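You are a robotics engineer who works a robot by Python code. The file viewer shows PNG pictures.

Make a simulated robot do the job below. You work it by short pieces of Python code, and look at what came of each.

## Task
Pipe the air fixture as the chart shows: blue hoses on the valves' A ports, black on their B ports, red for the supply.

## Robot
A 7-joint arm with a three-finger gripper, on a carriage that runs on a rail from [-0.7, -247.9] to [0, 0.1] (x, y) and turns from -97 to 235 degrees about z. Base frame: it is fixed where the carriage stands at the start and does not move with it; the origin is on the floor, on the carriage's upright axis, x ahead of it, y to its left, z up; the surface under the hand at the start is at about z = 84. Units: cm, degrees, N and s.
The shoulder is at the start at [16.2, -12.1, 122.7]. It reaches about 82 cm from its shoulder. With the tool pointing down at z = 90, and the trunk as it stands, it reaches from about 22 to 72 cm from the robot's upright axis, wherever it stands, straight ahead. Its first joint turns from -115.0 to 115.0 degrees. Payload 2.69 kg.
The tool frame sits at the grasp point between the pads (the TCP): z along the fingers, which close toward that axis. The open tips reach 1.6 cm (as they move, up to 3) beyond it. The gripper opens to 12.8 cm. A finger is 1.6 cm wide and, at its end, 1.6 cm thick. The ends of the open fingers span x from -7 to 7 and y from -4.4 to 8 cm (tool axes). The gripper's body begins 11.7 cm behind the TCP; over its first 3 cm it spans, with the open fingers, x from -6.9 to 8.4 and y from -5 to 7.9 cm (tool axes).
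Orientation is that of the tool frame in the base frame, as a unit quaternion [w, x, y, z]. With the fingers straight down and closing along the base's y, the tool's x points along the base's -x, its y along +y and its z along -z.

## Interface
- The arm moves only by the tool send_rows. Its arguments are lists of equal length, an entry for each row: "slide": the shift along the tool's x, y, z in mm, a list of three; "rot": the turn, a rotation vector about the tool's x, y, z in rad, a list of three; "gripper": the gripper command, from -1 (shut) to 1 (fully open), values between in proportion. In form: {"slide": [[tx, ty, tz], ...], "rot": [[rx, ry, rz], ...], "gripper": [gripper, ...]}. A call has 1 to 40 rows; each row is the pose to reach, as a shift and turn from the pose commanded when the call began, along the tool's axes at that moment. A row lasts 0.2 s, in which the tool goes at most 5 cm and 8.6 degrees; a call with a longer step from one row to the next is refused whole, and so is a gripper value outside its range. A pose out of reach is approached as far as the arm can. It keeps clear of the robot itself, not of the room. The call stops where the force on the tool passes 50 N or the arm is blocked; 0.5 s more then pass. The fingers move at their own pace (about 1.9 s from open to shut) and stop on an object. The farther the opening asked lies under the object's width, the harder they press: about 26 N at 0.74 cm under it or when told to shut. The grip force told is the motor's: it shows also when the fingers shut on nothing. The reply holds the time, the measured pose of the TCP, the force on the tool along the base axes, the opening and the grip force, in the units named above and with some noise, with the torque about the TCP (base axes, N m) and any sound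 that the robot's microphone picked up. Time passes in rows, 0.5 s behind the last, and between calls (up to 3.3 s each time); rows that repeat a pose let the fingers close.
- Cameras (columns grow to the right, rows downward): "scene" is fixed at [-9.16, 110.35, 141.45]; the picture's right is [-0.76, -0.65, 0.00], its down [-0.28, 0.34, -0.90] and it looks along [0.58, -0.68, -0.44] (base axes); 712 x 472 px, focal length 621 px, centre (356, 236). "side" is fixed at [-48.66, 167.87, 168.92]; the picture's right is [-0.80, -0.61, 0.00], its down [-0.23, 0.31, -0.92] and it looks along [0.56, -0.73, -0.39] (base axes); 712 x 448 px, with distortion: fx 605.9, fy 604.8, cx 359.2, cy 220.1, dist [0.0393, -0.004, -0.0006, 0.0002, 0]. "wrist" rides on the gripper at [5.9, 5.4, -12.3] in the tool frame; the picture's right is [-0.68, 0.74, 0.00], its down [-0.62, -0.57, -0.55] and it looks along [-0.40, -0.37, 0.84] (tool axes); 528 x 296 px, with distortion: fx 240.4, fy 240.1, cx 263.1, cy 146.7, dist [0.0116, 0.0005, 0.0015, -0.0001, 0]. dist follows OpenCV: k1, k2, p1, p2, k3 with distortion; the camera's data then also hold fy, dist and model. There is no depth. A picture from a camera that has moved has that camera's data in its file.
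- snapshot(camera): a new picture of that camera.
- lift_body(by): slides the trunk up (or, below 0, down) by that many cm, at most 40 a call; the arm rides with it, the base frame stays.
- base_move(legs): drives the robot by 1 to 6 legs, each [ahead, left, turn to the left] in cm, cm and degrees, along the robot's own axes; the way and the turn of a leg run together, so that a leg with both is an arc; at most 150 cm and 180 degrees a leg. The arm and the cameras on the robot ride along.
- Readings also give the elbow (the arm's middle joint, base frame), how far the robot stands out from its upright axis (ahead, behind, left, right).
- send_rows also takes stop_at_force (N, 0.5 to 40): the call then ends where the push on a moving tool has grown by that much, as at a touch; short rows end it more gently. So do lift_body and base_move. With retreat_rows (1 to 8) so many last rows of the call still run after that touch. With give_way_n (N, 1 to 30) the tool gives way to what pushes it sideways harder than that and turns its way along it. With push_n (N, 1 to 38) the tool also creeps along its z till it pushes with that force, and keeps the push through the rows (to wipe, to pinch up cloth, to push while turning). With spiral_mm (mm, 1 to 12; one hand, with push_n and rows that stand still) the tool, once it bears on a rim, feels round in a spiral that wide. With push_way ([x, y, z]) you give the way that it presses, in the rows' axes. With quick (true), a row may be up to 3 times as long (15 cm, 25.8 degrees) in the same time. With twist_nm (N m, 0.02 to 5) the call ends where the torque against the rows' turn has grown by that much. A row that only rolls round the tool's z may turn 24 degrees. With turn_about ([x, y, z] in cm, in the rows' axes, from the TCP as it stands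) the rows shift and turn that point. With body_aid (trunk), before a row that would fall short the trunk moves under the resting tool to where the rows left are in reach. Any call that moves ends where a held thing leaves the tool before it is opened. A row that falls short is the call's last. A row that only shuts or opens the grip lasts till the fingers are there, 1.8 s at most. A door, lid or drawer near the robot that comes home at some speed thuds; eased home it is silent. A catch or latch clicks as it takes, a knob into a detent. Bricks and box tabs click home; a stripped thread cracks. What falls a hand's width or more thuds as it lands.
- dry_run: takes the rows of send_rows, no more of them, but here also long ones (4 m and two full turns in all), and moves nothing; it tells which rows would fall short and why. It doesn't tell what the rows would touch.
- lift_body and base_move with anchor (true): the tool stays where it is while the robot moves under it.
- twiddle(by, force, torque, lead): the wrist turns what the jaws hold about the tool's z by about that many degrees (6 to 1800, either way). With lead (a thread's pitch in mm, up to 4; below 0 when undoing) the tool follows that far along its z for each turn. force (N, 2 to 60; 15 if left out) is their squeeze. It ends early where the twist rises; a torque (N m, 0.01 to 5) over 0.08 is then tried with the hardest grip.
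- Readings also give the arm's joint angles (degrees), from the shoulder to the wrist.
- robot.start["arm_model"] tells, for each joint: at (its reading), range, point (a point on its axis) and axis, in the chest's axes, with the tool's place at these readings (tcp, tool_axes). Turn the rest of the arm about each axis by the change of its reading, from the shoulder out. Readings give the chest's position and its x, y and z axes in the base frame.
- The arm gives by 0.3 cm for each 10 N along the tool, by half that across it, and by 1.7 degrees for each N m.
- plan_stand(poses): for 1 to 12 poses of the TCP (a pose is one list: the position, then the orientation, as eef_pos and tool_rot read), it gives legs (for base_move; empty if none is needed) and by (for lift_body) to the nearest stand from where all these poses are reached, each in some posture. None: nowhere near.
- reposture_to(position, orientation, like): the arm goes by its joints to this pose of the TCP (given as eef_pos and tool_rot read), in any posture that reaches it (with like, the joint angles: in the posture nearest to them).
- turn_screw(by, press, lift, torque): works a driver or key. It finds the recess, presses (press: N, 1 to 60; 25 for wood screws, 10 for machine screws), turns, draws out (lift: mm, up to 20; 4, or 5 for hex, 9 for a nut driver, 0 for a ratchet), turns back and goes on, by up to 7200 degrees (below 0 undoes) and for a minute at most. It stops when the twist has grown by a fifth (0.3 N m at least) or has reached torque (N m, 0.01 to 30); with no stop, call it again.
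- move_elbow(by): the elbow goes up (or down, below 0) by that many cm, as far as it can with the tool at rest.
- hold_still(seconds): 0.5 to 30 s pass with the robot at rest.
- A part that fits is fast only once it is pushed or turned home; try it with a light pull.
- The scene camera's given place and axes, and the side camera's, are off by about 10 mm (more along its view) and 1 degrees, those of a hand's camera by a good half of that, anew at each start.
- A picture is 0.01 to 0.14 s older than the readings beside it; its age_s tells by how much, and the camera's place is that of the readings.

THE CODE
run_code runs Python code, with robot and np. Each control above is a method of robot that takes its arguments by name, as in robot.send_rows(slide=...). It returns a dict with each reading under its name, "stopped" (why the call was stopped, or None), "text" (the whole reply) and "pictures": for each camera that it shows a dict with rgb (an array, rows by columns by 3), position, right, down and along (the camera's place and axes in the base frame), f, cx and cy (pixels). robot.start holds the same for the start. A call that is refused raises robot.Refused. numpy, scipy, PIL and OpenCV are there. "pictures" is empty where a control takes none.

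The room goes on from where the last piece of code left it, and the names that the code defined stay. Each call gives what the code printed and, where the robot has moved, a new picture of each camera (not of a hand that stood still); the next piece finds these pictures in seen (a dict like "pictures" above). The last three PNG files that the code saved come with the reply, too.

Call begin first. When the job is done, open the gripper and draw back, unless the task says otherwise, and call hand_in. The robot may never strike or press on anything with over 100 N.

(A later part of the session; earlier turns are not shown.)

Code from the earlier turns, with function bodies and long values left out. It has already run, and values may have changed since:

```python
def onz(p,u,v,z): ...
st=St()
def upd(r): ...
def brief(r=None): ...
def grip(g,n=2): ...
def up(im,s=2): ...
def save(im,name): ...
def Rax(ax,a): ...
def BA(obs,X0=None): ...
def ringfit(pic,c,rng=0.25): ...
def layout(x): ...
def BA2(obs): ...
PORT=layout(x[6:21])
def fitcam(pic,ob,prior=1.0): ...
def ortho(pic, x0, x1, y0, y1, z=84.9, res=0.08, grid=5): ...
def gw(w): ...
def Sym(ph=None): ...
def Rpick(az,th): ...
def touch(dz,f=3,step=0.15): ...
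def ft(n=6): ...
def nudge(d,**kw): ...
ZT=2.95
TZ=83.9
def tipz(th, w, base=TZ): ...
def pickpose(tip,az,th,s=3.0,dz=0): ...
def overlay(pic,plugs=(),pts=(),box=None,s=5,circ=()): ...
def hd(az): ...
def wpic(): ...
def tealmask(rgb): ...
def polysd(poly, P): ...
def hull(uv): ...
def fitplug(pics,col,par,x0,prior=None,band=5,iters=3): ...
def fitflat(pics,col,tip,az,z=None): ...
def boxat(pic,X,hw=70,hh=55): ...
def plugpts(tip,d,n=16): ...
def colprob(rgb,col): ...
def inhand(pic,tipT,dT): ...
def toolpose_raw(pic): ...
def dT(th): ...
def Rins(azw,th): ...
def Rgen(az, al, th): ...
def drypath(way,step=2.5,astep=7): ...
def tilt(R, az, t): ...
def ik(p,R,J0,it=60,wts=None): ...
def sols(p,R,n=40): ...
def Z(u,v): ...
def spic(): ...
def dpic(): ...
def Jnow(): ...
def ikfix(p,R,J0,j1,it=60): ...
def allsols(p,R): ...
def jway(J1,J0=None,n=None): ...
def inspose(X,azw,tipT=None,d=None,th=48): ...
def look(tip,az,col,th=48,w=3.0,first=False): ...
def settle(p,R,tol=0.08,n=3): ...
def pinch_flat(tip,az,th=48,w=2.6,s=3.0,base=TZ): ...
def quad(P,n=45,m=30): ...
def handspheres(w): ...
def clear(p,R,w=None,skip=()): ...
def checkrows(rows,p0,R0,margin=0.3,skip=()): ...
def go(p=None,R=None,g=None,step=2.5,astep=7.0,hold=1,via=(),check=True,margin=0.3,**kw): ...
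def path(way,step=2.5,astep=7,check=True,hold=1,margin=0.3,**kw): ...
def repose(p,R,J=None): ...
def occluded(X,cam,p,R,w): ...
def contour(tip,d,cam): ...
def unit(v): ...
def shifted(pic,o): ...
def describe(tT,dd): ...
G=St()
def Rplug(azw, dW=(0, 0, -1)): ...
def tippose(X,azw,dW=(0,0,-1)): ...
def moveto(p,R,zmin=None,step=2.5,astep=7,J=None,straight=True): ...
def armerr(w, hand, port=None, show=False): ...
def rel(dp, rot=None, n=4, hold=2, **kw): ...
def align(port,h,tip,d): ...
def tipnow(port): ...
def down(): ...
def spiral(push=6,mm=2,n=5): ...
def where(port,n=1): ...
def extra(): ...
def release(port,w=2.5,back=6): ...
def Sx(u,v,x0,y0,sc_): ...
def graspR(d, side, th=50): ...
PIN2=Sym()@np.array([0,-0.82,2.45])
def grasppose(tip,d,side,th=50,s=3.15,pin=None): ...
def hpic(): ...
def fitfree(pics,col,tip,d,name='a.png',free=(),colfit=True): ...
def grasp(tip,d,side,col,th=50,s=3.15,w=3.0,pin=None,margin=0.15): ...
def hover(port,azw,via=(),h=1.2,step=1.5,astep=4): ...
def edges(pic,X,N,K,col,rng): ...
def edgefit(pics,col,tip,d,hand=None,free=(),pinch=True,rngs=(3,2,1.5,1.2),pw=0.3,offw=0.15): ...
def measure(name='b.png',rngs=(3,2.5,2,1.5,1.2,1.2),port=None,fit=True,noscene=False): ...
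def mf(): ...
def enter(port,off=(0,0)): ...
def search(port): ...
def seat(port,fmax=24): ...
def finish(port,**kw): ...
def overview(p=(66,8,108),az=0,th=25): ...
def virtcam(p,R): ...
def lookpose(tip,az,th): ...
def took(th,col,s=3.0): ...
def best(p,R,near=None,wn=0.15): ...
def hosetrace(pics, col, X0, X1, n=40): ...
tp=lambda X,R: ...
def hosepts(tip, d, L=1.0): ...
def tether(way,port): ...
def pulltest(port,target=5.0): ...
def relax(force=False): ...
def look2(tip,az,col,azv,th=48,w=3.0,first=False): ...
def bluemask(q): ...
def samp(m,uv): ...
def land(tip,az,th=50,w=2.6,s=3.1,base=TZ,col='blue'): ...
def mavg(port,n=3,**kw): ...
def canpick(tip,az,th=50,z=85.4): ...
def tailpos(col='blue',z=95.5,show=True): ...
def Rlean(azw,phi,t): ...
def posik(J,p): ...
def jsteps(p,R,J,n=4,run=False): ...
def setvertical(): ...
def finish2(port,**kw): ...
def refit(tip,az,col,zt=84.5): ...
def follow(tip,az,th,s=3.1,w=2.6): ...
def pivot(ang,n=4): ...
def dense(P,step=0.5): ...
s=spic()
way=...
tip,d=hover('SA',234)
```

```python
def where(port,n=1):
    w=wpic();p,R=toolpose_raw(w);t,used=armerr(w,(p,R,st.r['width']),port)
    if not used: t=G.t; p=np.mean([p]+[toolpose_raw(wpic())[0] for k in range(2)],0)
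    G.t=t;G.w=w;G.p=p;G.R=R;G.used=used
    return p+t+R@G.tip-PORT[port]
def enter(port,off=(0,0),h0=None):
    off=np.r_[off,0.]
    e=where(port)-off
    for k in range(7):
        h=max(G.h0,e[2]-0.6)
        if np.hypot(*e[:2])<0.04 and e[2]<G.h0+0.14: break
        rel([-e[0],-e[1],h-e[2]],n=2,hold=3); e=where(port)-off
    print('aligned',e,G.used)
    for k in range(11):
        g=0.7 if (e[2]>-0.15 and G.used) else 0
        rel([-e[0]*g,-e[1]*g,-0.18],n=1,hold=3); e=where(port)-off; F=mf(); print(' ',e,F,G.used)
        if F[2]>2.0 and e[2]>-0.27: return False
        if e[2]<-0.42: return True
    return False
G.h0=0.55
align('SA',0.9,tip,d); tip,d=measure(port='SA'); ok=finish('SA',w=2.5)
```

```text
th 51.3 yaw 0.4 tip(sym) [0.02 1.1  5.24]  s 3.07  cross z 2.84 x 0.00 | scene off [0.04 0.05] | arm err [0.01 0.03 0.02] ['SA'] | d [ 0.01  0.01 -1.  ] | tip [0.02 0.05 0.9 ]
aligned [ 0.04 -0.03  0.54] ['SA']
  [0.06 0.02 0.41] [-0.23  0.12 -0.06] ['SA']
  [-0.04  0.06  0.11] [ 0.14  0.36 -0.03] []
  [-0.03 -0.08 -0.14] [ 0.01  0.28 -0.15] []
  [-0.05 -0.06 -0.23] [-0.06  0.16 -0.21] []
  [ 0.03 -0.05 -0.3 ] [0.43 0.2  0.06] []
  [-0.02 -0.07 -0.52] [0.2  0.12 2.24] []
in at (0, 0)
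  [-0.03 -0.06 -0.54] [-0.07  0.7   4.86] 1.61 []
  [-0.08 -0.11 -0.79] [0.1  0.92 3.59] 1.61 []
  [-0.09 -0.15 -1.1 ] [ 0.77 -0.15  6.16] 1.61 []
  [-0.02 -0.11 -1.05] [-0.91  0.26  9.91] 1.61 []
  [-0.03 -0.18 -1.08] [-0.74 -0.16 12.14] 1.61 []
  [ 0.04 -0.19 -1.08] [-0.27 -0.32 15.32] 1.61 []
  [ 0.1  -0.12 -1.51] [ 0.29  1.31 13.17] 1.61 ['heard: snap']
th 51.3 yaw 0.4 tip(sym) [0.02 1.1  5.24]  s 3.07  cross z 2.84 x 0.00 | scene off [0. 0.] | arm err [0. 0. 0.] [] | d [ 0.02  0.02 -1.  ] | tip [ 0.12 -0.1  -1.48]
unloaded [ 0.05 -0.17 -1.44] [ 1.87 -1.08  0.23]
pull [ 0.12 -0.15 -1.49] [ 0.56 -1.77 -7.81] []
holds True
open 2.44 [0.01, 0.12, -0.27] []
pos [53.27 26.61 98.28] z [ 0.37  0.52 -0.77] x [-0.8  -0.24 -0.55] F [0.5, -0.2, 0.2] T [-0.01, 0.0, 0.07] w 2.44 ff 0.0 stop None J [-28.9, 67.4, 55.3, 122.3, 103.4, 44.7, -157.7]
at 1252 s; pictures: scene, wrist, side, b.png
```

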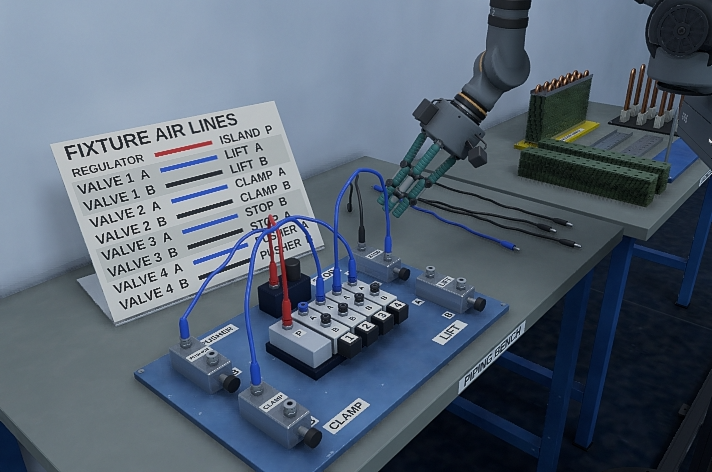

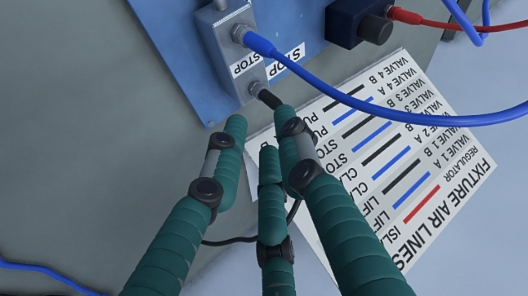

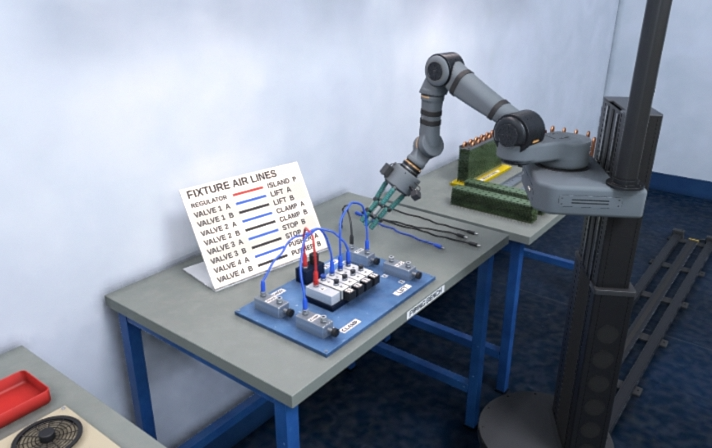

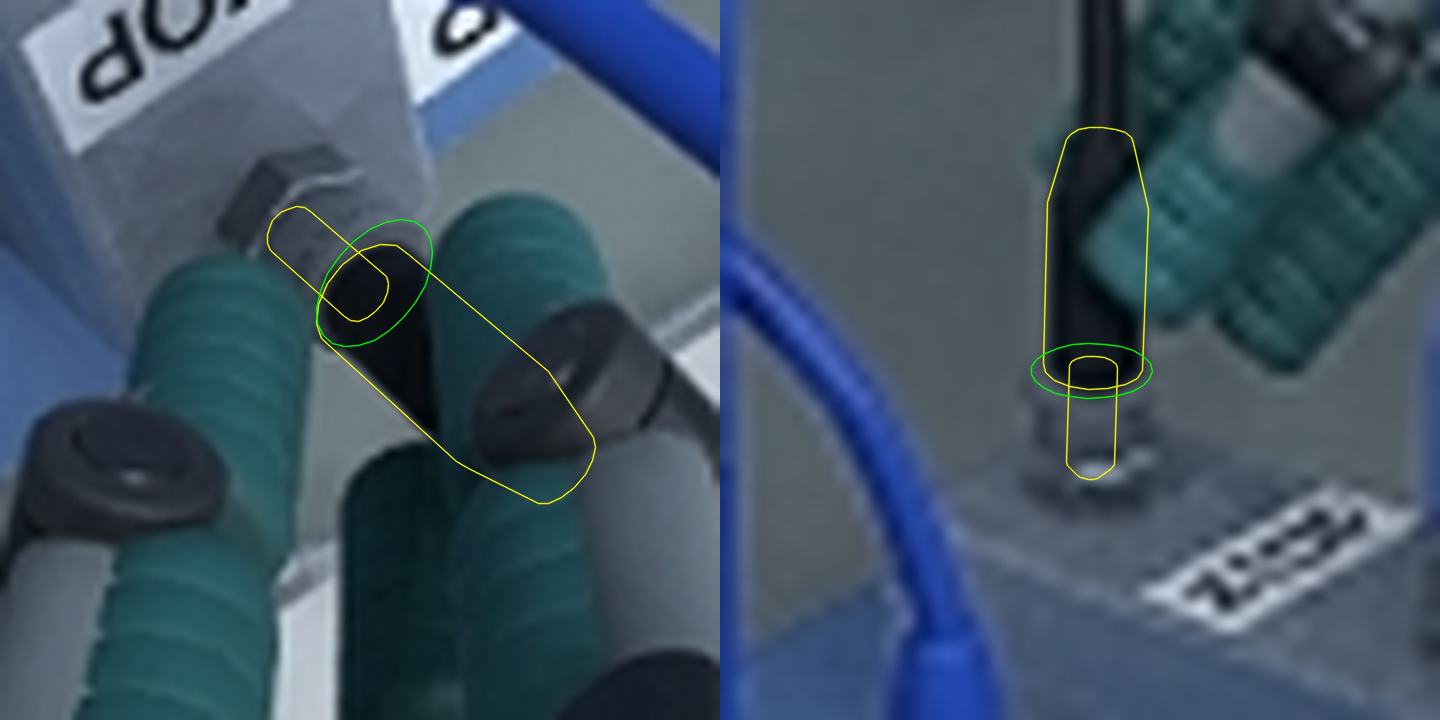

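```python
go(st.p+[-2,-8,10],tilt(st.R,55,15),step=2); st.g=gw(3); brief()
pt=np.array([66,6,108.]); Rt=Rpick(-10,30); J=best(pt,Rt,wn=0.03); print(J)
jsteps(pt,Rt,J,3,run=True); upd(robot.lift_body(by=-5,anchor=True)); go(g=gw(3)); brief()
w1=hpic(); s=spic(); save(up(w1['rgb'],2),'a.png'); save(ortho(w1,55,90,-5,30,z=84.5,res=0.04),'c.png')
```

```text
pos [ 51.53  18.81 108.22] z [ 0.24  0.34 -0.91] x [-0.87 -0.34 -0.35] F [0.0, -0.5, 0.5] T [-0.06, 0.03, -0.02] w 2.44 ff 0.0 stop None J [-1.2, 35.9, 24.0, 135.7, 65.6, 25.4, -102.5]
[ -15.     54.55   38.62  108.3    -9.62    3.58 -141.35]
[  -6.   41.   27.  125.   41.   18. -115.] [ 56.35  14.54 108.15] z [ 0.29  0.17 -0.94] (18.84, 'SA')
[ -11.   47.   32.  116.   15.   11. -128.] [ 61.18  10.27 108.07] z [ 0.38  0.01 -0.92] (20.33, 'table')
[ -15.   55.   39.  108.  -10.    4. -141.] [ 66.   6. 108.] z [ 0.49 -0.09 -0.87] (20.68, 'table')
pos [ 66.03   6.11 108.02] z [ 0.49 -0.08 -0.87] x [ 0.66 -0.62  0.43] F [-1.4, -0.5, -0.7] T [0.0, 0.0, 0.0] w 2.93 ff 0.1 stop None J [-8.0, 45.4, 29.9, 110.0, -11.3, 12.0, -142.3]
at 1265 s; pictures: scene, wrist, side, a.png, c.png
```

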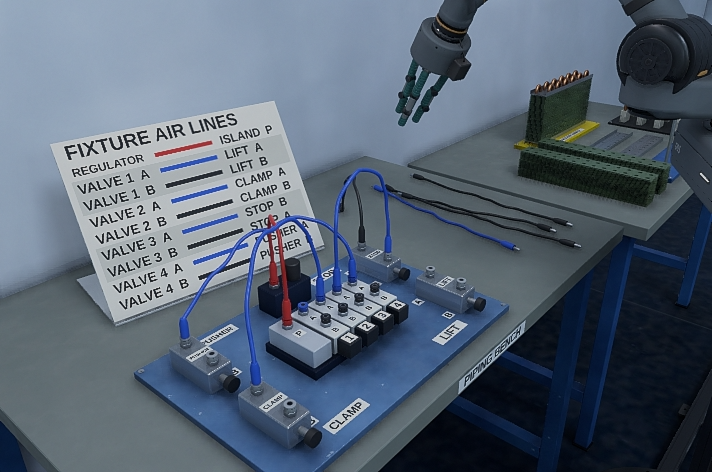

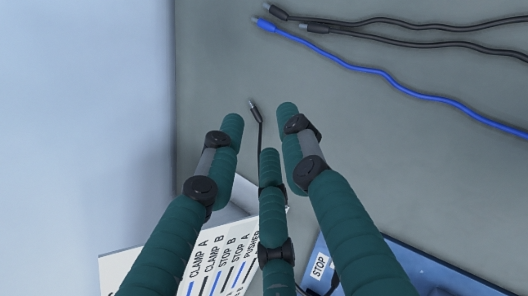

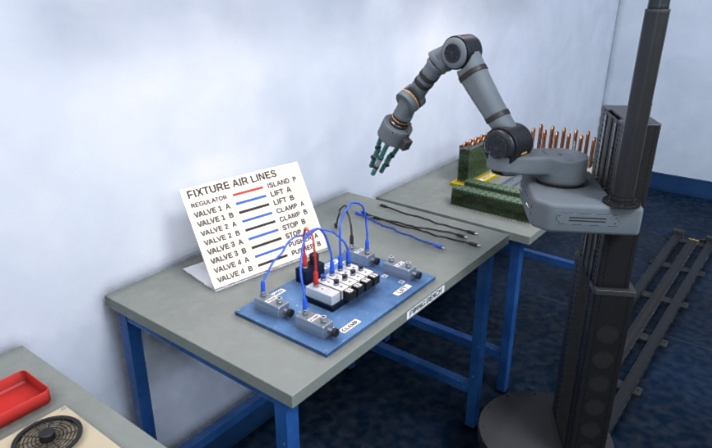

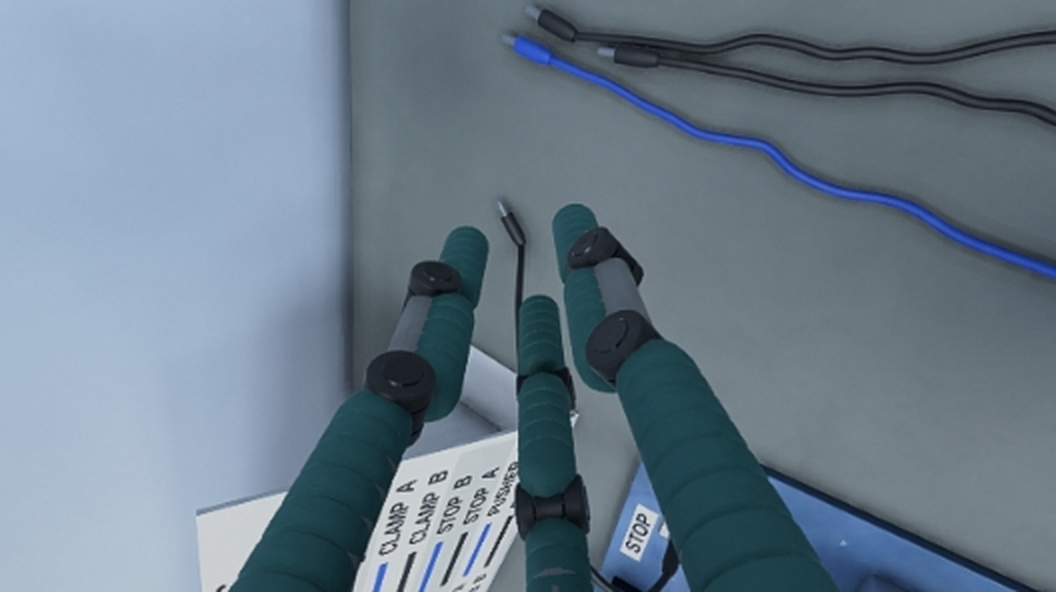

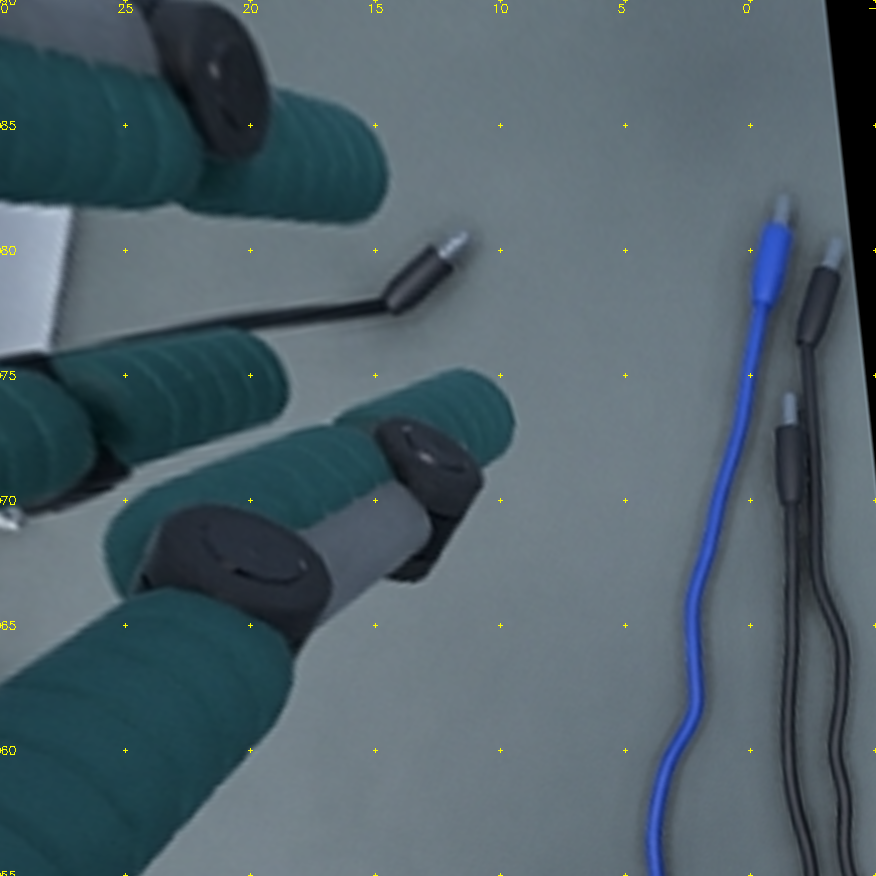

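```python
def ends(w,ut,vt,ur,vr,zt=85.1):
    t0=onz(w,ut,vt,zt); r0=onz(w,ur,vr,84.35); a=np.degrees(np.arctan2(*(t0-r0)[1::-1])); print('tip',t0,'hinge',r0,'az',round(a,1),'len',np.linalg.norm(t0-r0).round(2)); return t0,r0,a
go([76,15,93],Rpick(0,40),step=2,hold=2); w2=hpic(); brief(); save(up(w2['rgb'][0:150,180:380],6),'a.png')
```

```text
pos [76.06 14.7  92.99] z [ 0.65 -0.   -0.76] x [ 0.66 -0.5   0.56] F [1.1, 0.0, -0.4] T [-0.02, 0.02, -0.01] w 2.93 ff 0.1 stop None J [-29.3, 61.7, 70.4, 73.4, -14.2, -4.8, -134.8]
at 1272 s; pictures: scene, wrist, side, a.png
```

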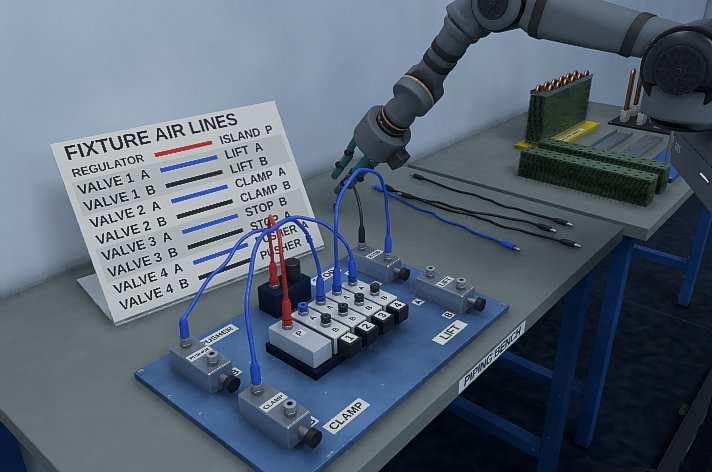

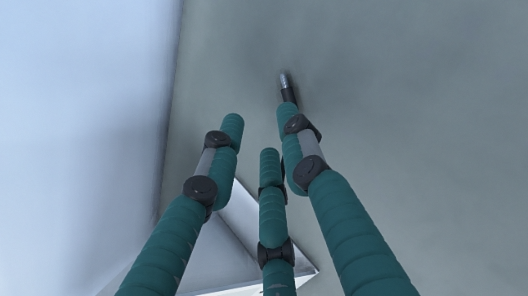

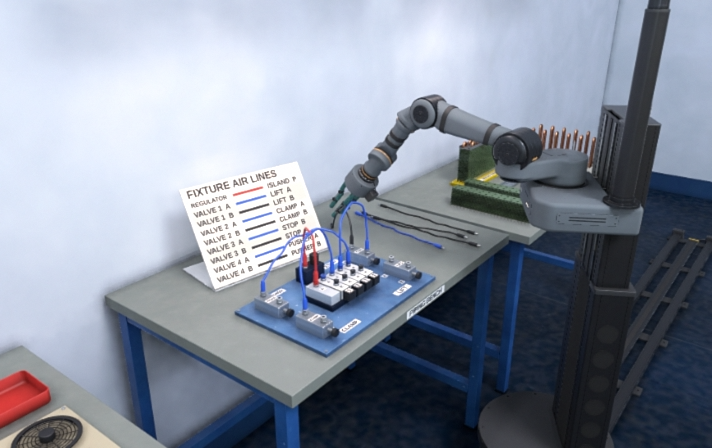

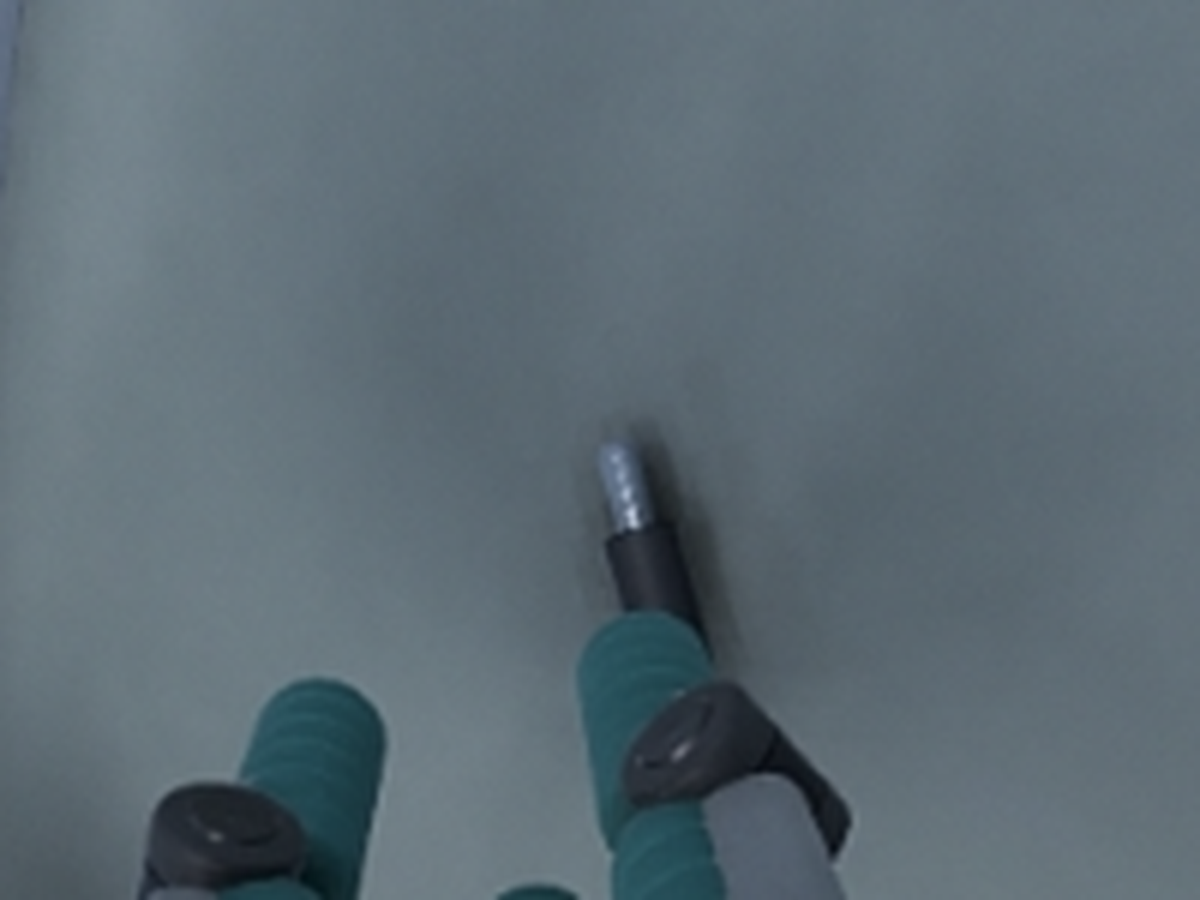

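```python
t0,r0,a0=ends(w1,250.3,100,261.5,122.5); print(onz(w2,282.3,73.7,85.1))
def swing(hinge,a0,a1,R,w=3.0,rad=3.4,z=None):
    sg=np.sign(a1-a0); f=(w/2+0.8)*hd(210 if sg>0 else 90)+[0,0,2.3]
    z=TZ+0.8+0.2 if z is None else z
    P_=lambda a,gap:np.r_[(np.array(hinge)+rad*hd(a)-sg*(1.15+gap)*hd(a+90))[:2],z]-R@f
    go(P_(a0,1.0)+[0,0,3],R,g=gw(w),step=1.5); go(P_(a0,1.0),R,step=0.5,check=False,stop_at_force=4)
    path([(P_(a,0),R) for a in np.linspace(a0,a1,6)],step=0.25,hold=2,margin=-1,stop_at_force=5)
    go(P_(a1,0.6),R,step=0.4,check=False); go(st.p+[0,0,3.5],step=1,check=False)
go(st.p+[0,-4,1],step=1.5)
swing(r0,a0,-5,Rpick(0,40))
pl,Rl=lookpose(r0+4.4*hd(-5),-5,55); go(pl+[0,-1,1],Rl,step=1.5,hold=2); w3=hpic(); brief(); save(up(w3['rgb'][0:150,220:420],6),'a.png')
```

```text
tip [80.05 10.99 85.1 ] hinge [77.6  14.61 84.35] az -55.9 len 4.44
[81.37 12.05 85.1 ]
STOPPED stopped in row 5: the force on the tool changed by as much as was asked; the commanded pose now lies on the row's line, as far along as the tool got
STOPPED stopped in row 9: the force on the tool passed its limit at 63 N (the readings are from after the stop); the commanded pose is now the measured one
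pos [78.33 16.54 91.78] z [ 0.82 -0.07 -0.57] x [ 0.45 -0.54  0.71] F [1.0, 0.1, 0.0] T [0.02, 0.0, -0.01] w 2.93 ff 0.0 stop None J [-56.6, 87.1, 103.6, 11.9, -26.9, 12.1, -126.7]
at 1287 s; hardest force stop 63 N; pictures: scene, wrist, side, a.png
```

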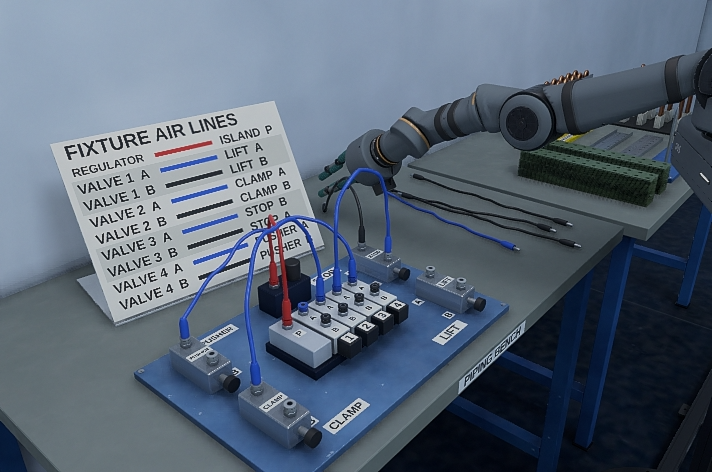

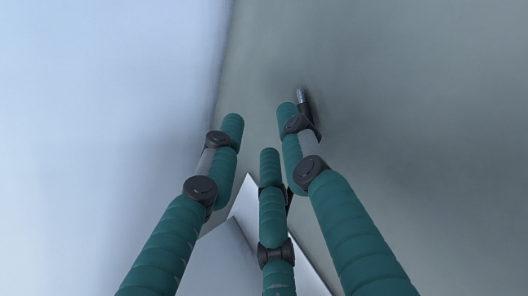

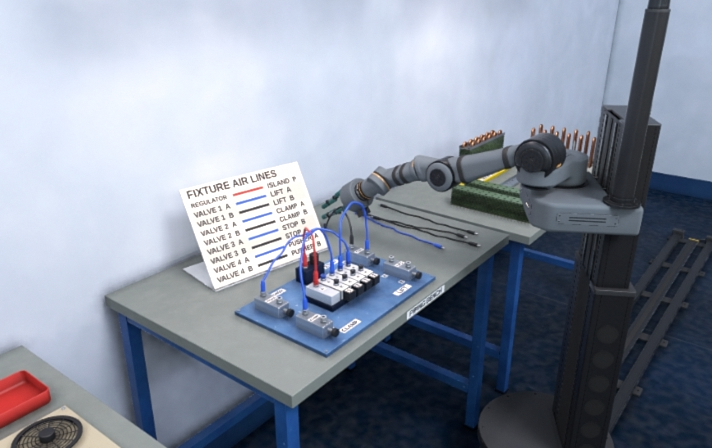

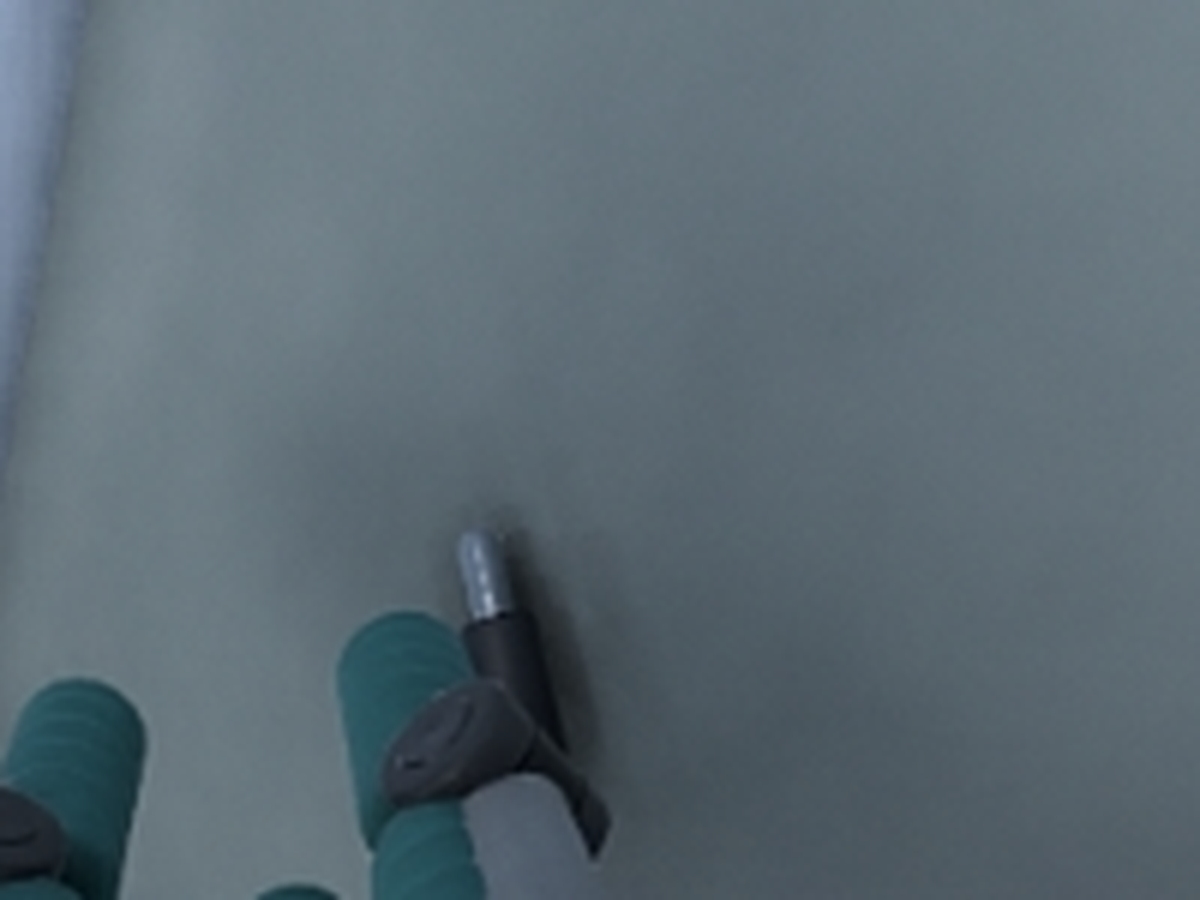

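```python
print(tipz(40,3),ZT,TZ)
go([79,19,96],Rpick(0,42),step=1.5,hold=2,margin=0.5); w4=hpic(); s=spic(); brief(); save(up(w4['rgb'][0:180,220:460],5),'a.png'); save(ortho(w4,68,90,5,28,z=84.5,res=0.03,grid=2),'c.png')
```

```text
87.41326694608973 2.95 83.9
pos [79.19 19.04 95.86] z [ 0.67 -0.   -0.74] x [ 0.64 -0.5   0.58] F [0.4, -0.7, 0.2] T [0.03, -0.02, 0.03] w 2.93 ff 0.1 stop None J [-42.4, 71.7, 82.7, 38.9, -7.3, 18.9, -151.3]
at 1292 s; pictures: scene, wrist, side, a.png, c.png
```

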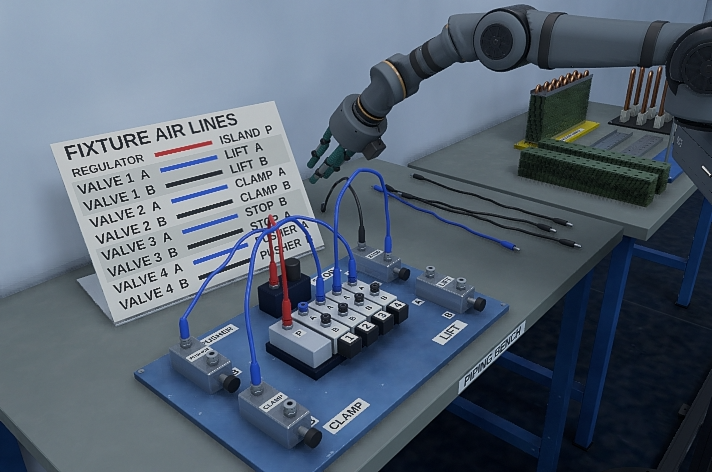

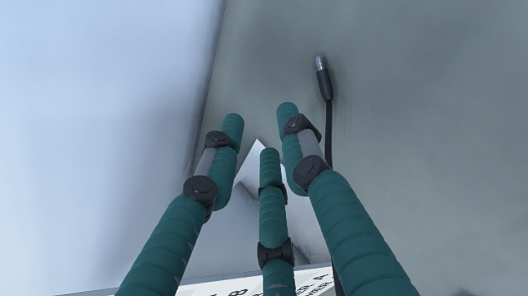

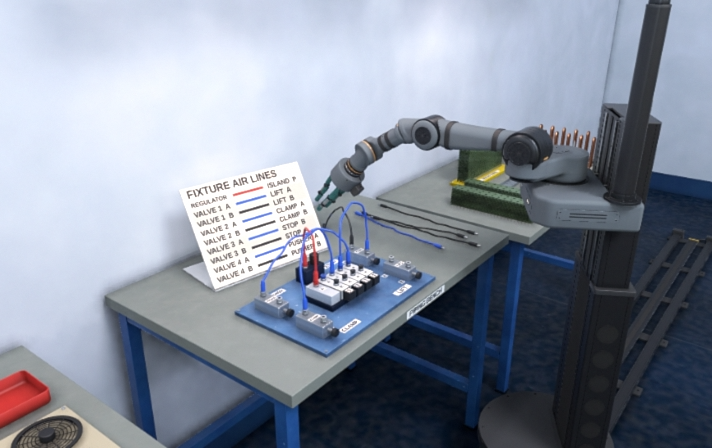

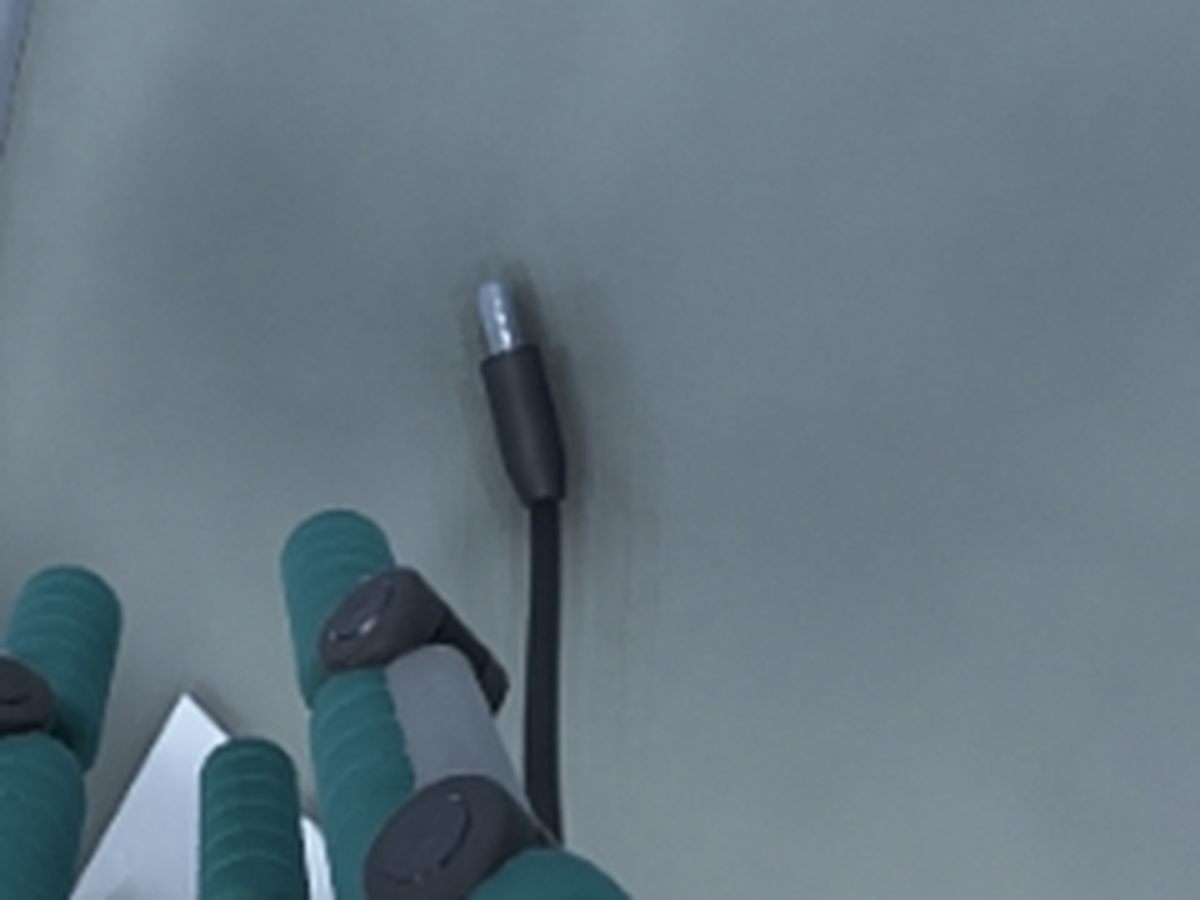

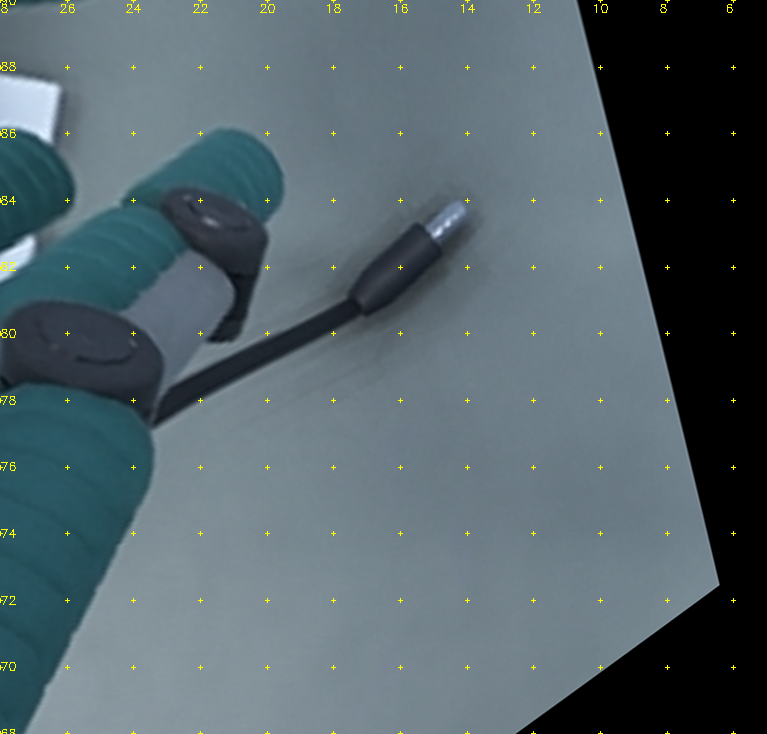

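```python
def sgo(*a,**kw):
    r=go(*a,**kw)
    if r['stopped']: raise Exception('stopped: '+r['stopped'])
    return r
def hosepinch(X,azp,th=30,w=3.2):
    R=Rpick(azp,th); p=np.array(X)-R@PIN2; print(clear(p,R,w)[:2])
    sgo(p-3*R[:,2]+[0,0,2],R,g=gw(w),step=1.5); sgo(p,R,step=0.5,stop_at_force=3,hold=1)
    wa=hpic(); grip(gw(0.5),3); brief(); wb=hpic()
    save(np.hstack([up(wa['rgb'][40:220,180:360],4),up(wb['rgb'][40:220,180:360],4)]),'a.png'); return p,R
upd(robot.lift_body(by=-4,anchor=True))
p,R=hosepinch([79.25,18.5,86.15],-14)
```

```text
[(1.34, 'table'), (3.94, 'chart')]
pos [78.68 18.61 88.65] z [ 0.48 -0.12 -0.87] x [ 0.61 -0.67  0.43] F [0.0, 0.5, 0.4] T [0.0, -0.02, 0.02] w 0.77 ff 10.5 stop None J [-23.9, 47.5, 85.9, 31.3, -28.0, 41.6, -128.3]
at 1298 s; pictures: scene, wrist, side, a.png
```

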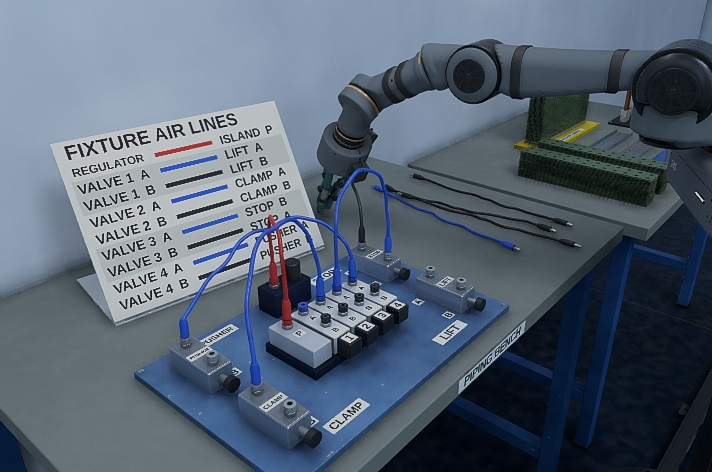

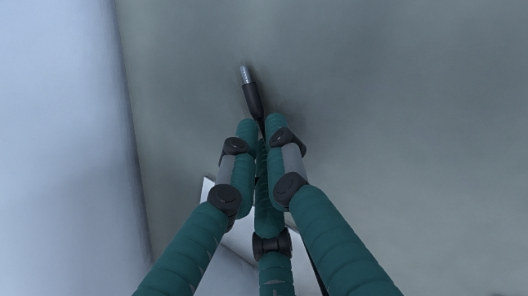

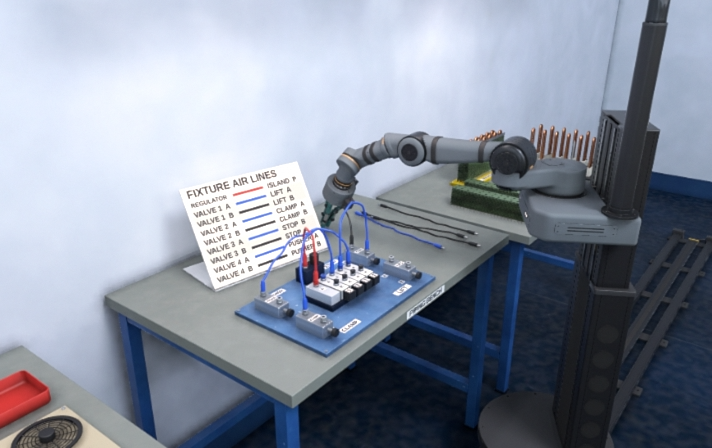

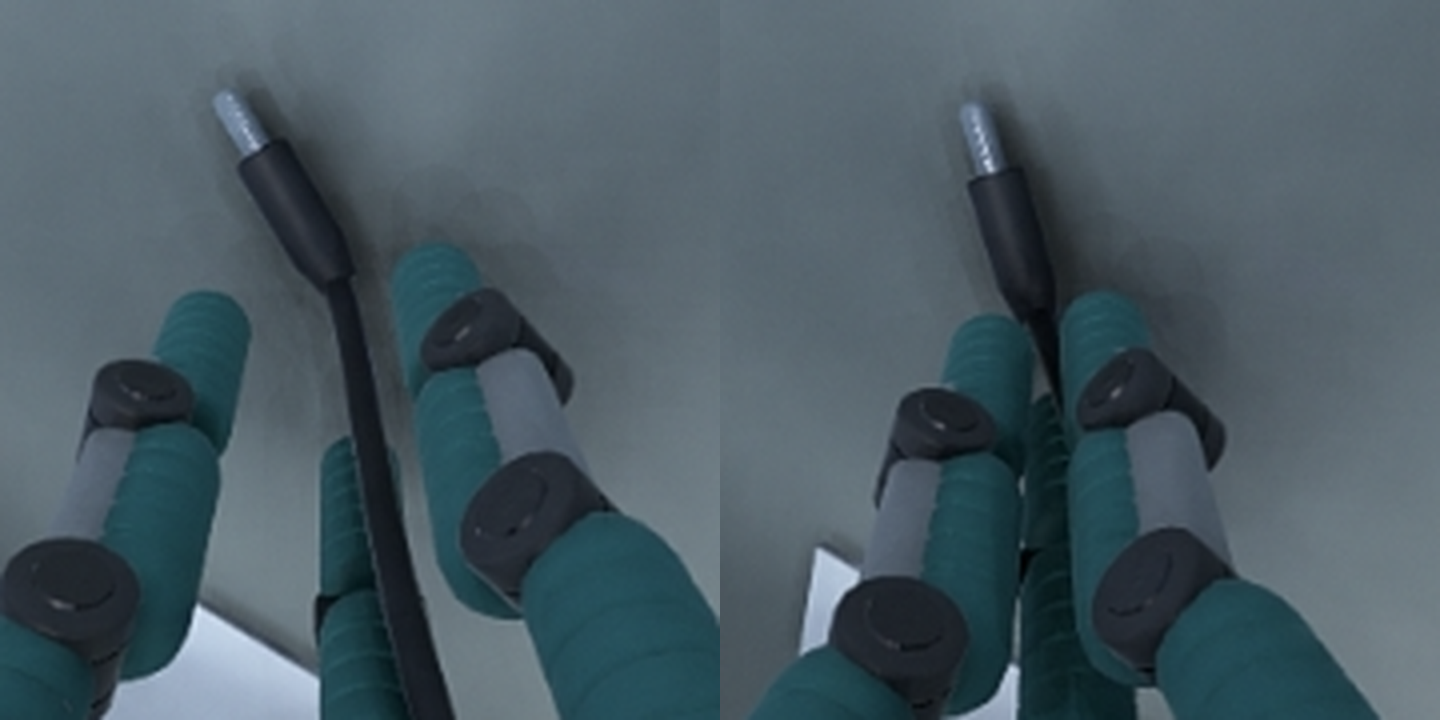

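```python
def spath(*a,**kw):
    r=path(*a,**kw)
    if r['stopped']: raise Exception('stopped: '+r['stopped'])
    return r
def relay(h0,h1,az,dyaw):
    p=st.p.copy(); R0=st.R.copy(); Q=Rax(np.array([0,0,1.]),dyaw); R=Q@R0
    pf=np.r_[(np.r_[h1,0]-Q@(np.r_[h0,0]-p))[:2],p[2]+0.1]; b=-hd(az); p0=pf-5.6*b+[0,0,5.3]
    spath([(p+[0,0,5.3],R0),(p0,R)],step=0.8,astep=3,hold=5)
    way=[(p0+[0,0,-1.4],R),(p0+1.8*b+[0,0,-2.2],R),(p0+3.6*b+[0,0,-3.3],R),(p0+5.0*b+[0,0,-4.6],R),(pf,R)]
    spath(way,step=0.4,hold=2,stop_at_force=5); brief()
    wa=hpic(); grip(gw(3),3); wb=hpic()
    sgo(st.p-3*st.R[:,2]+[0,0,2],step=1,hold=2)
    save(np.hstack([up(wa['rgb'][40:220,180:360],4),up(wb['rgb'][40:220,180:360],4)]),'b.png')
relay([80.7,17.5],[74.5,9.3],-18,-10)
go([75.5,11.5,92.5],Rpick(-10,55),step=1.5,hold=2); w4=hpic(); brief(); save(up(w4['rgb'][0:180,220:460],5),'a.png')
```

```text
pos [72.75 10.68 88.75] z [ 0.45 -0.2  -0.87] x [ 0.48 -0.77  0.42] F [0.7, -0.6, -0.3] T [0.01, 0.0, 0.01] w 0.8 ff 10.2 stop None J [-42.3, 74.7, 79.8, 43.3, -29.8, 35.7, -121.4]
pos [75.53 11.58 92.47] z [ 0.81 -0.14 -0.57] x [ 0.41 -0.57  0.71] F [0.3, 0.5, 0.1] T [0.0, -0.01, 0.0] w 2.97 ff 0.0 stop None J [-69.5, 103.5, 92.9, 26.6, -43.4, 8.6, -107.8]
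at 1314 s; pictures: scene, wrist, side, b.png, a.png
```

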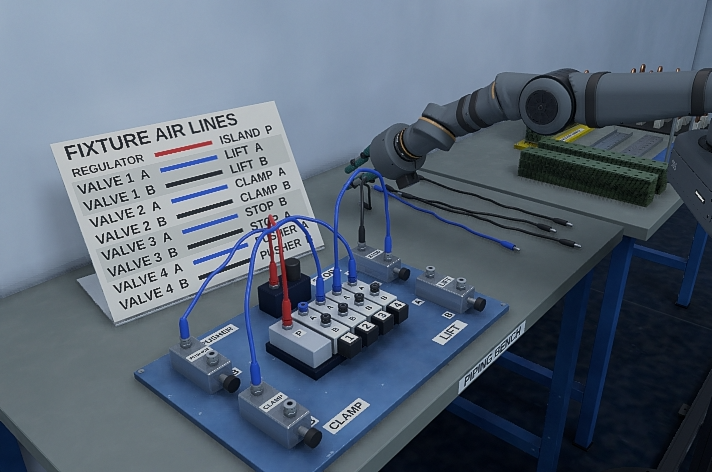

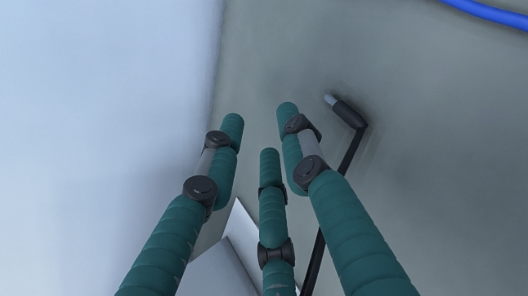

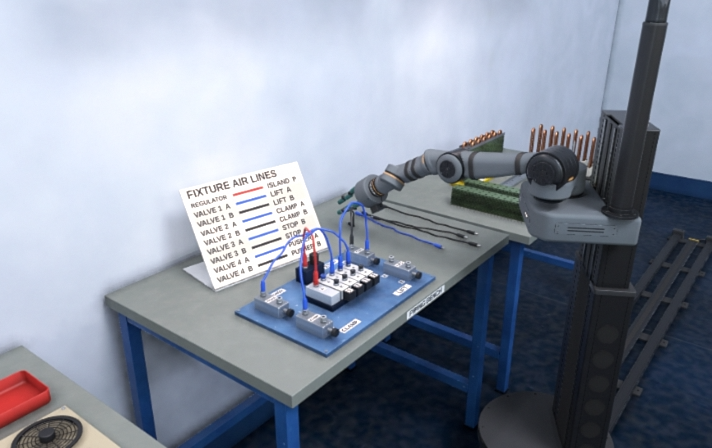

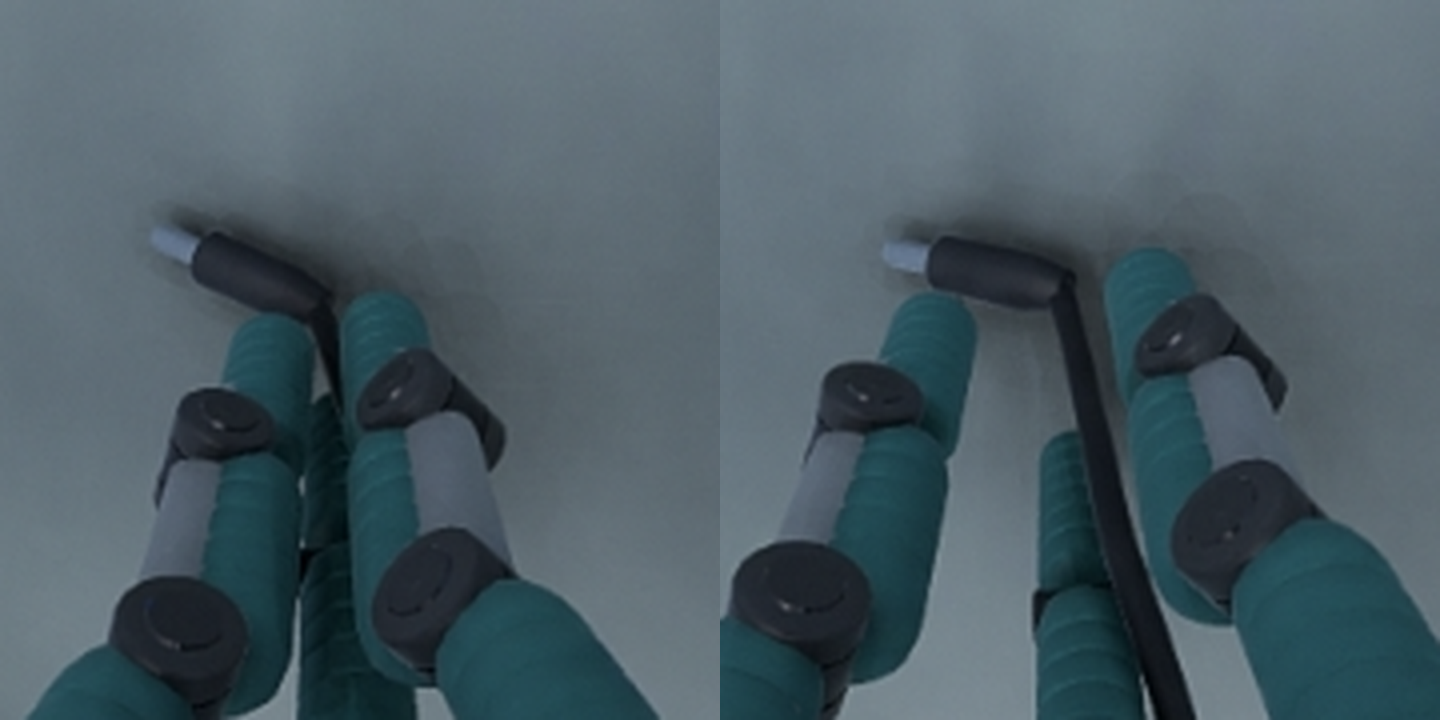

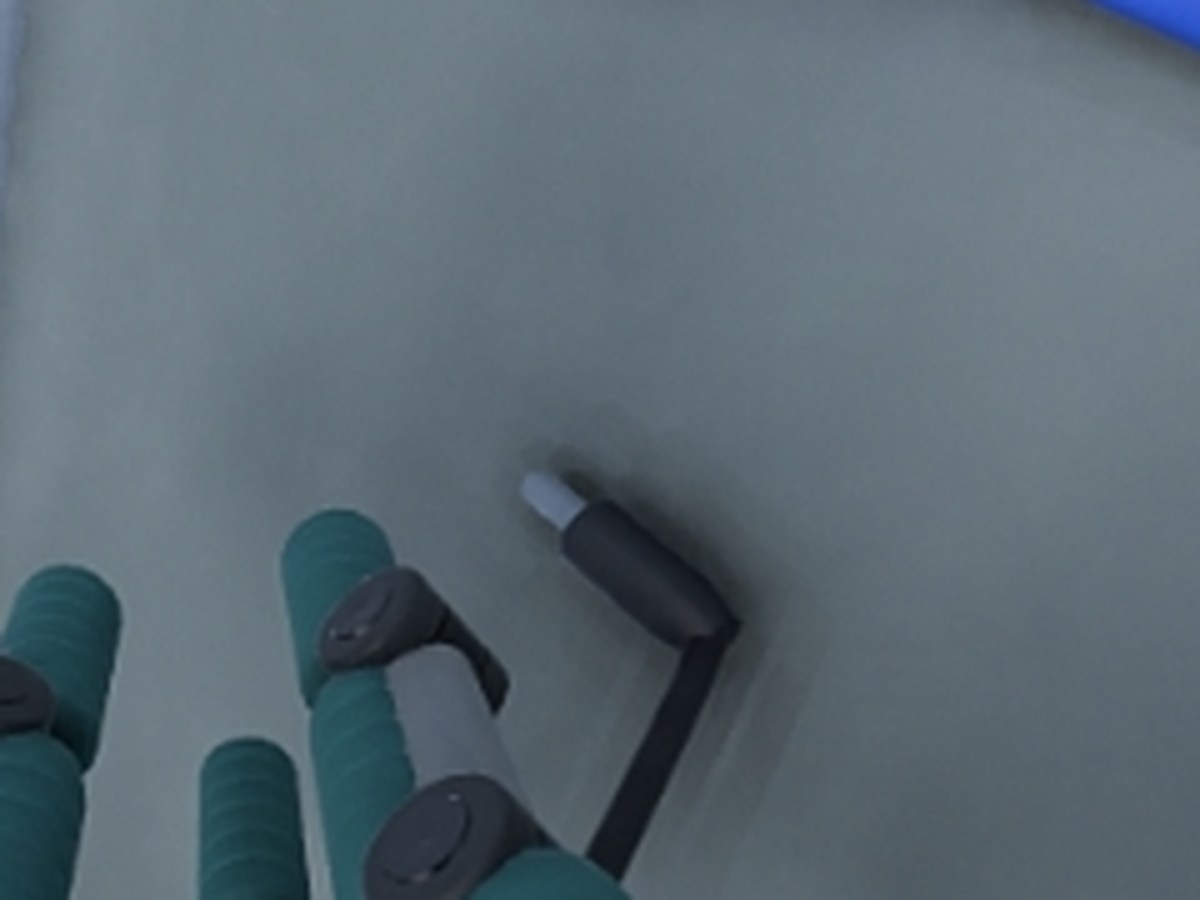

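```python
t0,r0,a0=ends(w4,324.5,95,365,126.5,zt=84.5)
tip,az,e=fitflat([w4],'black',np.r_[t0[:2],84.5],a0); print(tip,az,e)
print(land(tip+0.12*hd(az),az,55,col='black')); brief()
```

```text
tip [78.01  8.28 84.5 ] hinge [73.61  9.37 84.35] az -14.0 len 4.54
[77.72  7.98 84.5 ] -20.065329798901324 0.3504682205949473
STOPPED stopped in row 6: the force on the tool changed by as much as was asked; the commanded pose now lies on the row's line, as far along as the tool got
touch at [73.02  9.6  87.74] expected [73.13  9.66] 87.11
HIGH touch
False
pos [73.02  9.6  87.74] z [ 0.77 -0.28 -0.58] x [ 0.3  -0.64  0.71] F [0.3, -1.0, 2.7] T [-0.05, 0.01, 0.01] w 2.57 ff 0.1 stop stopped in row 6: the force on the tool changed by as much as was asked; the commanded pose now lies on the row's line, as far along as the tool got J [-71.3, 102.9, 102.8, 14.4, -63.8, 20.6, -86.9]
at 1321 s; pictures: scene, wrist, side
```

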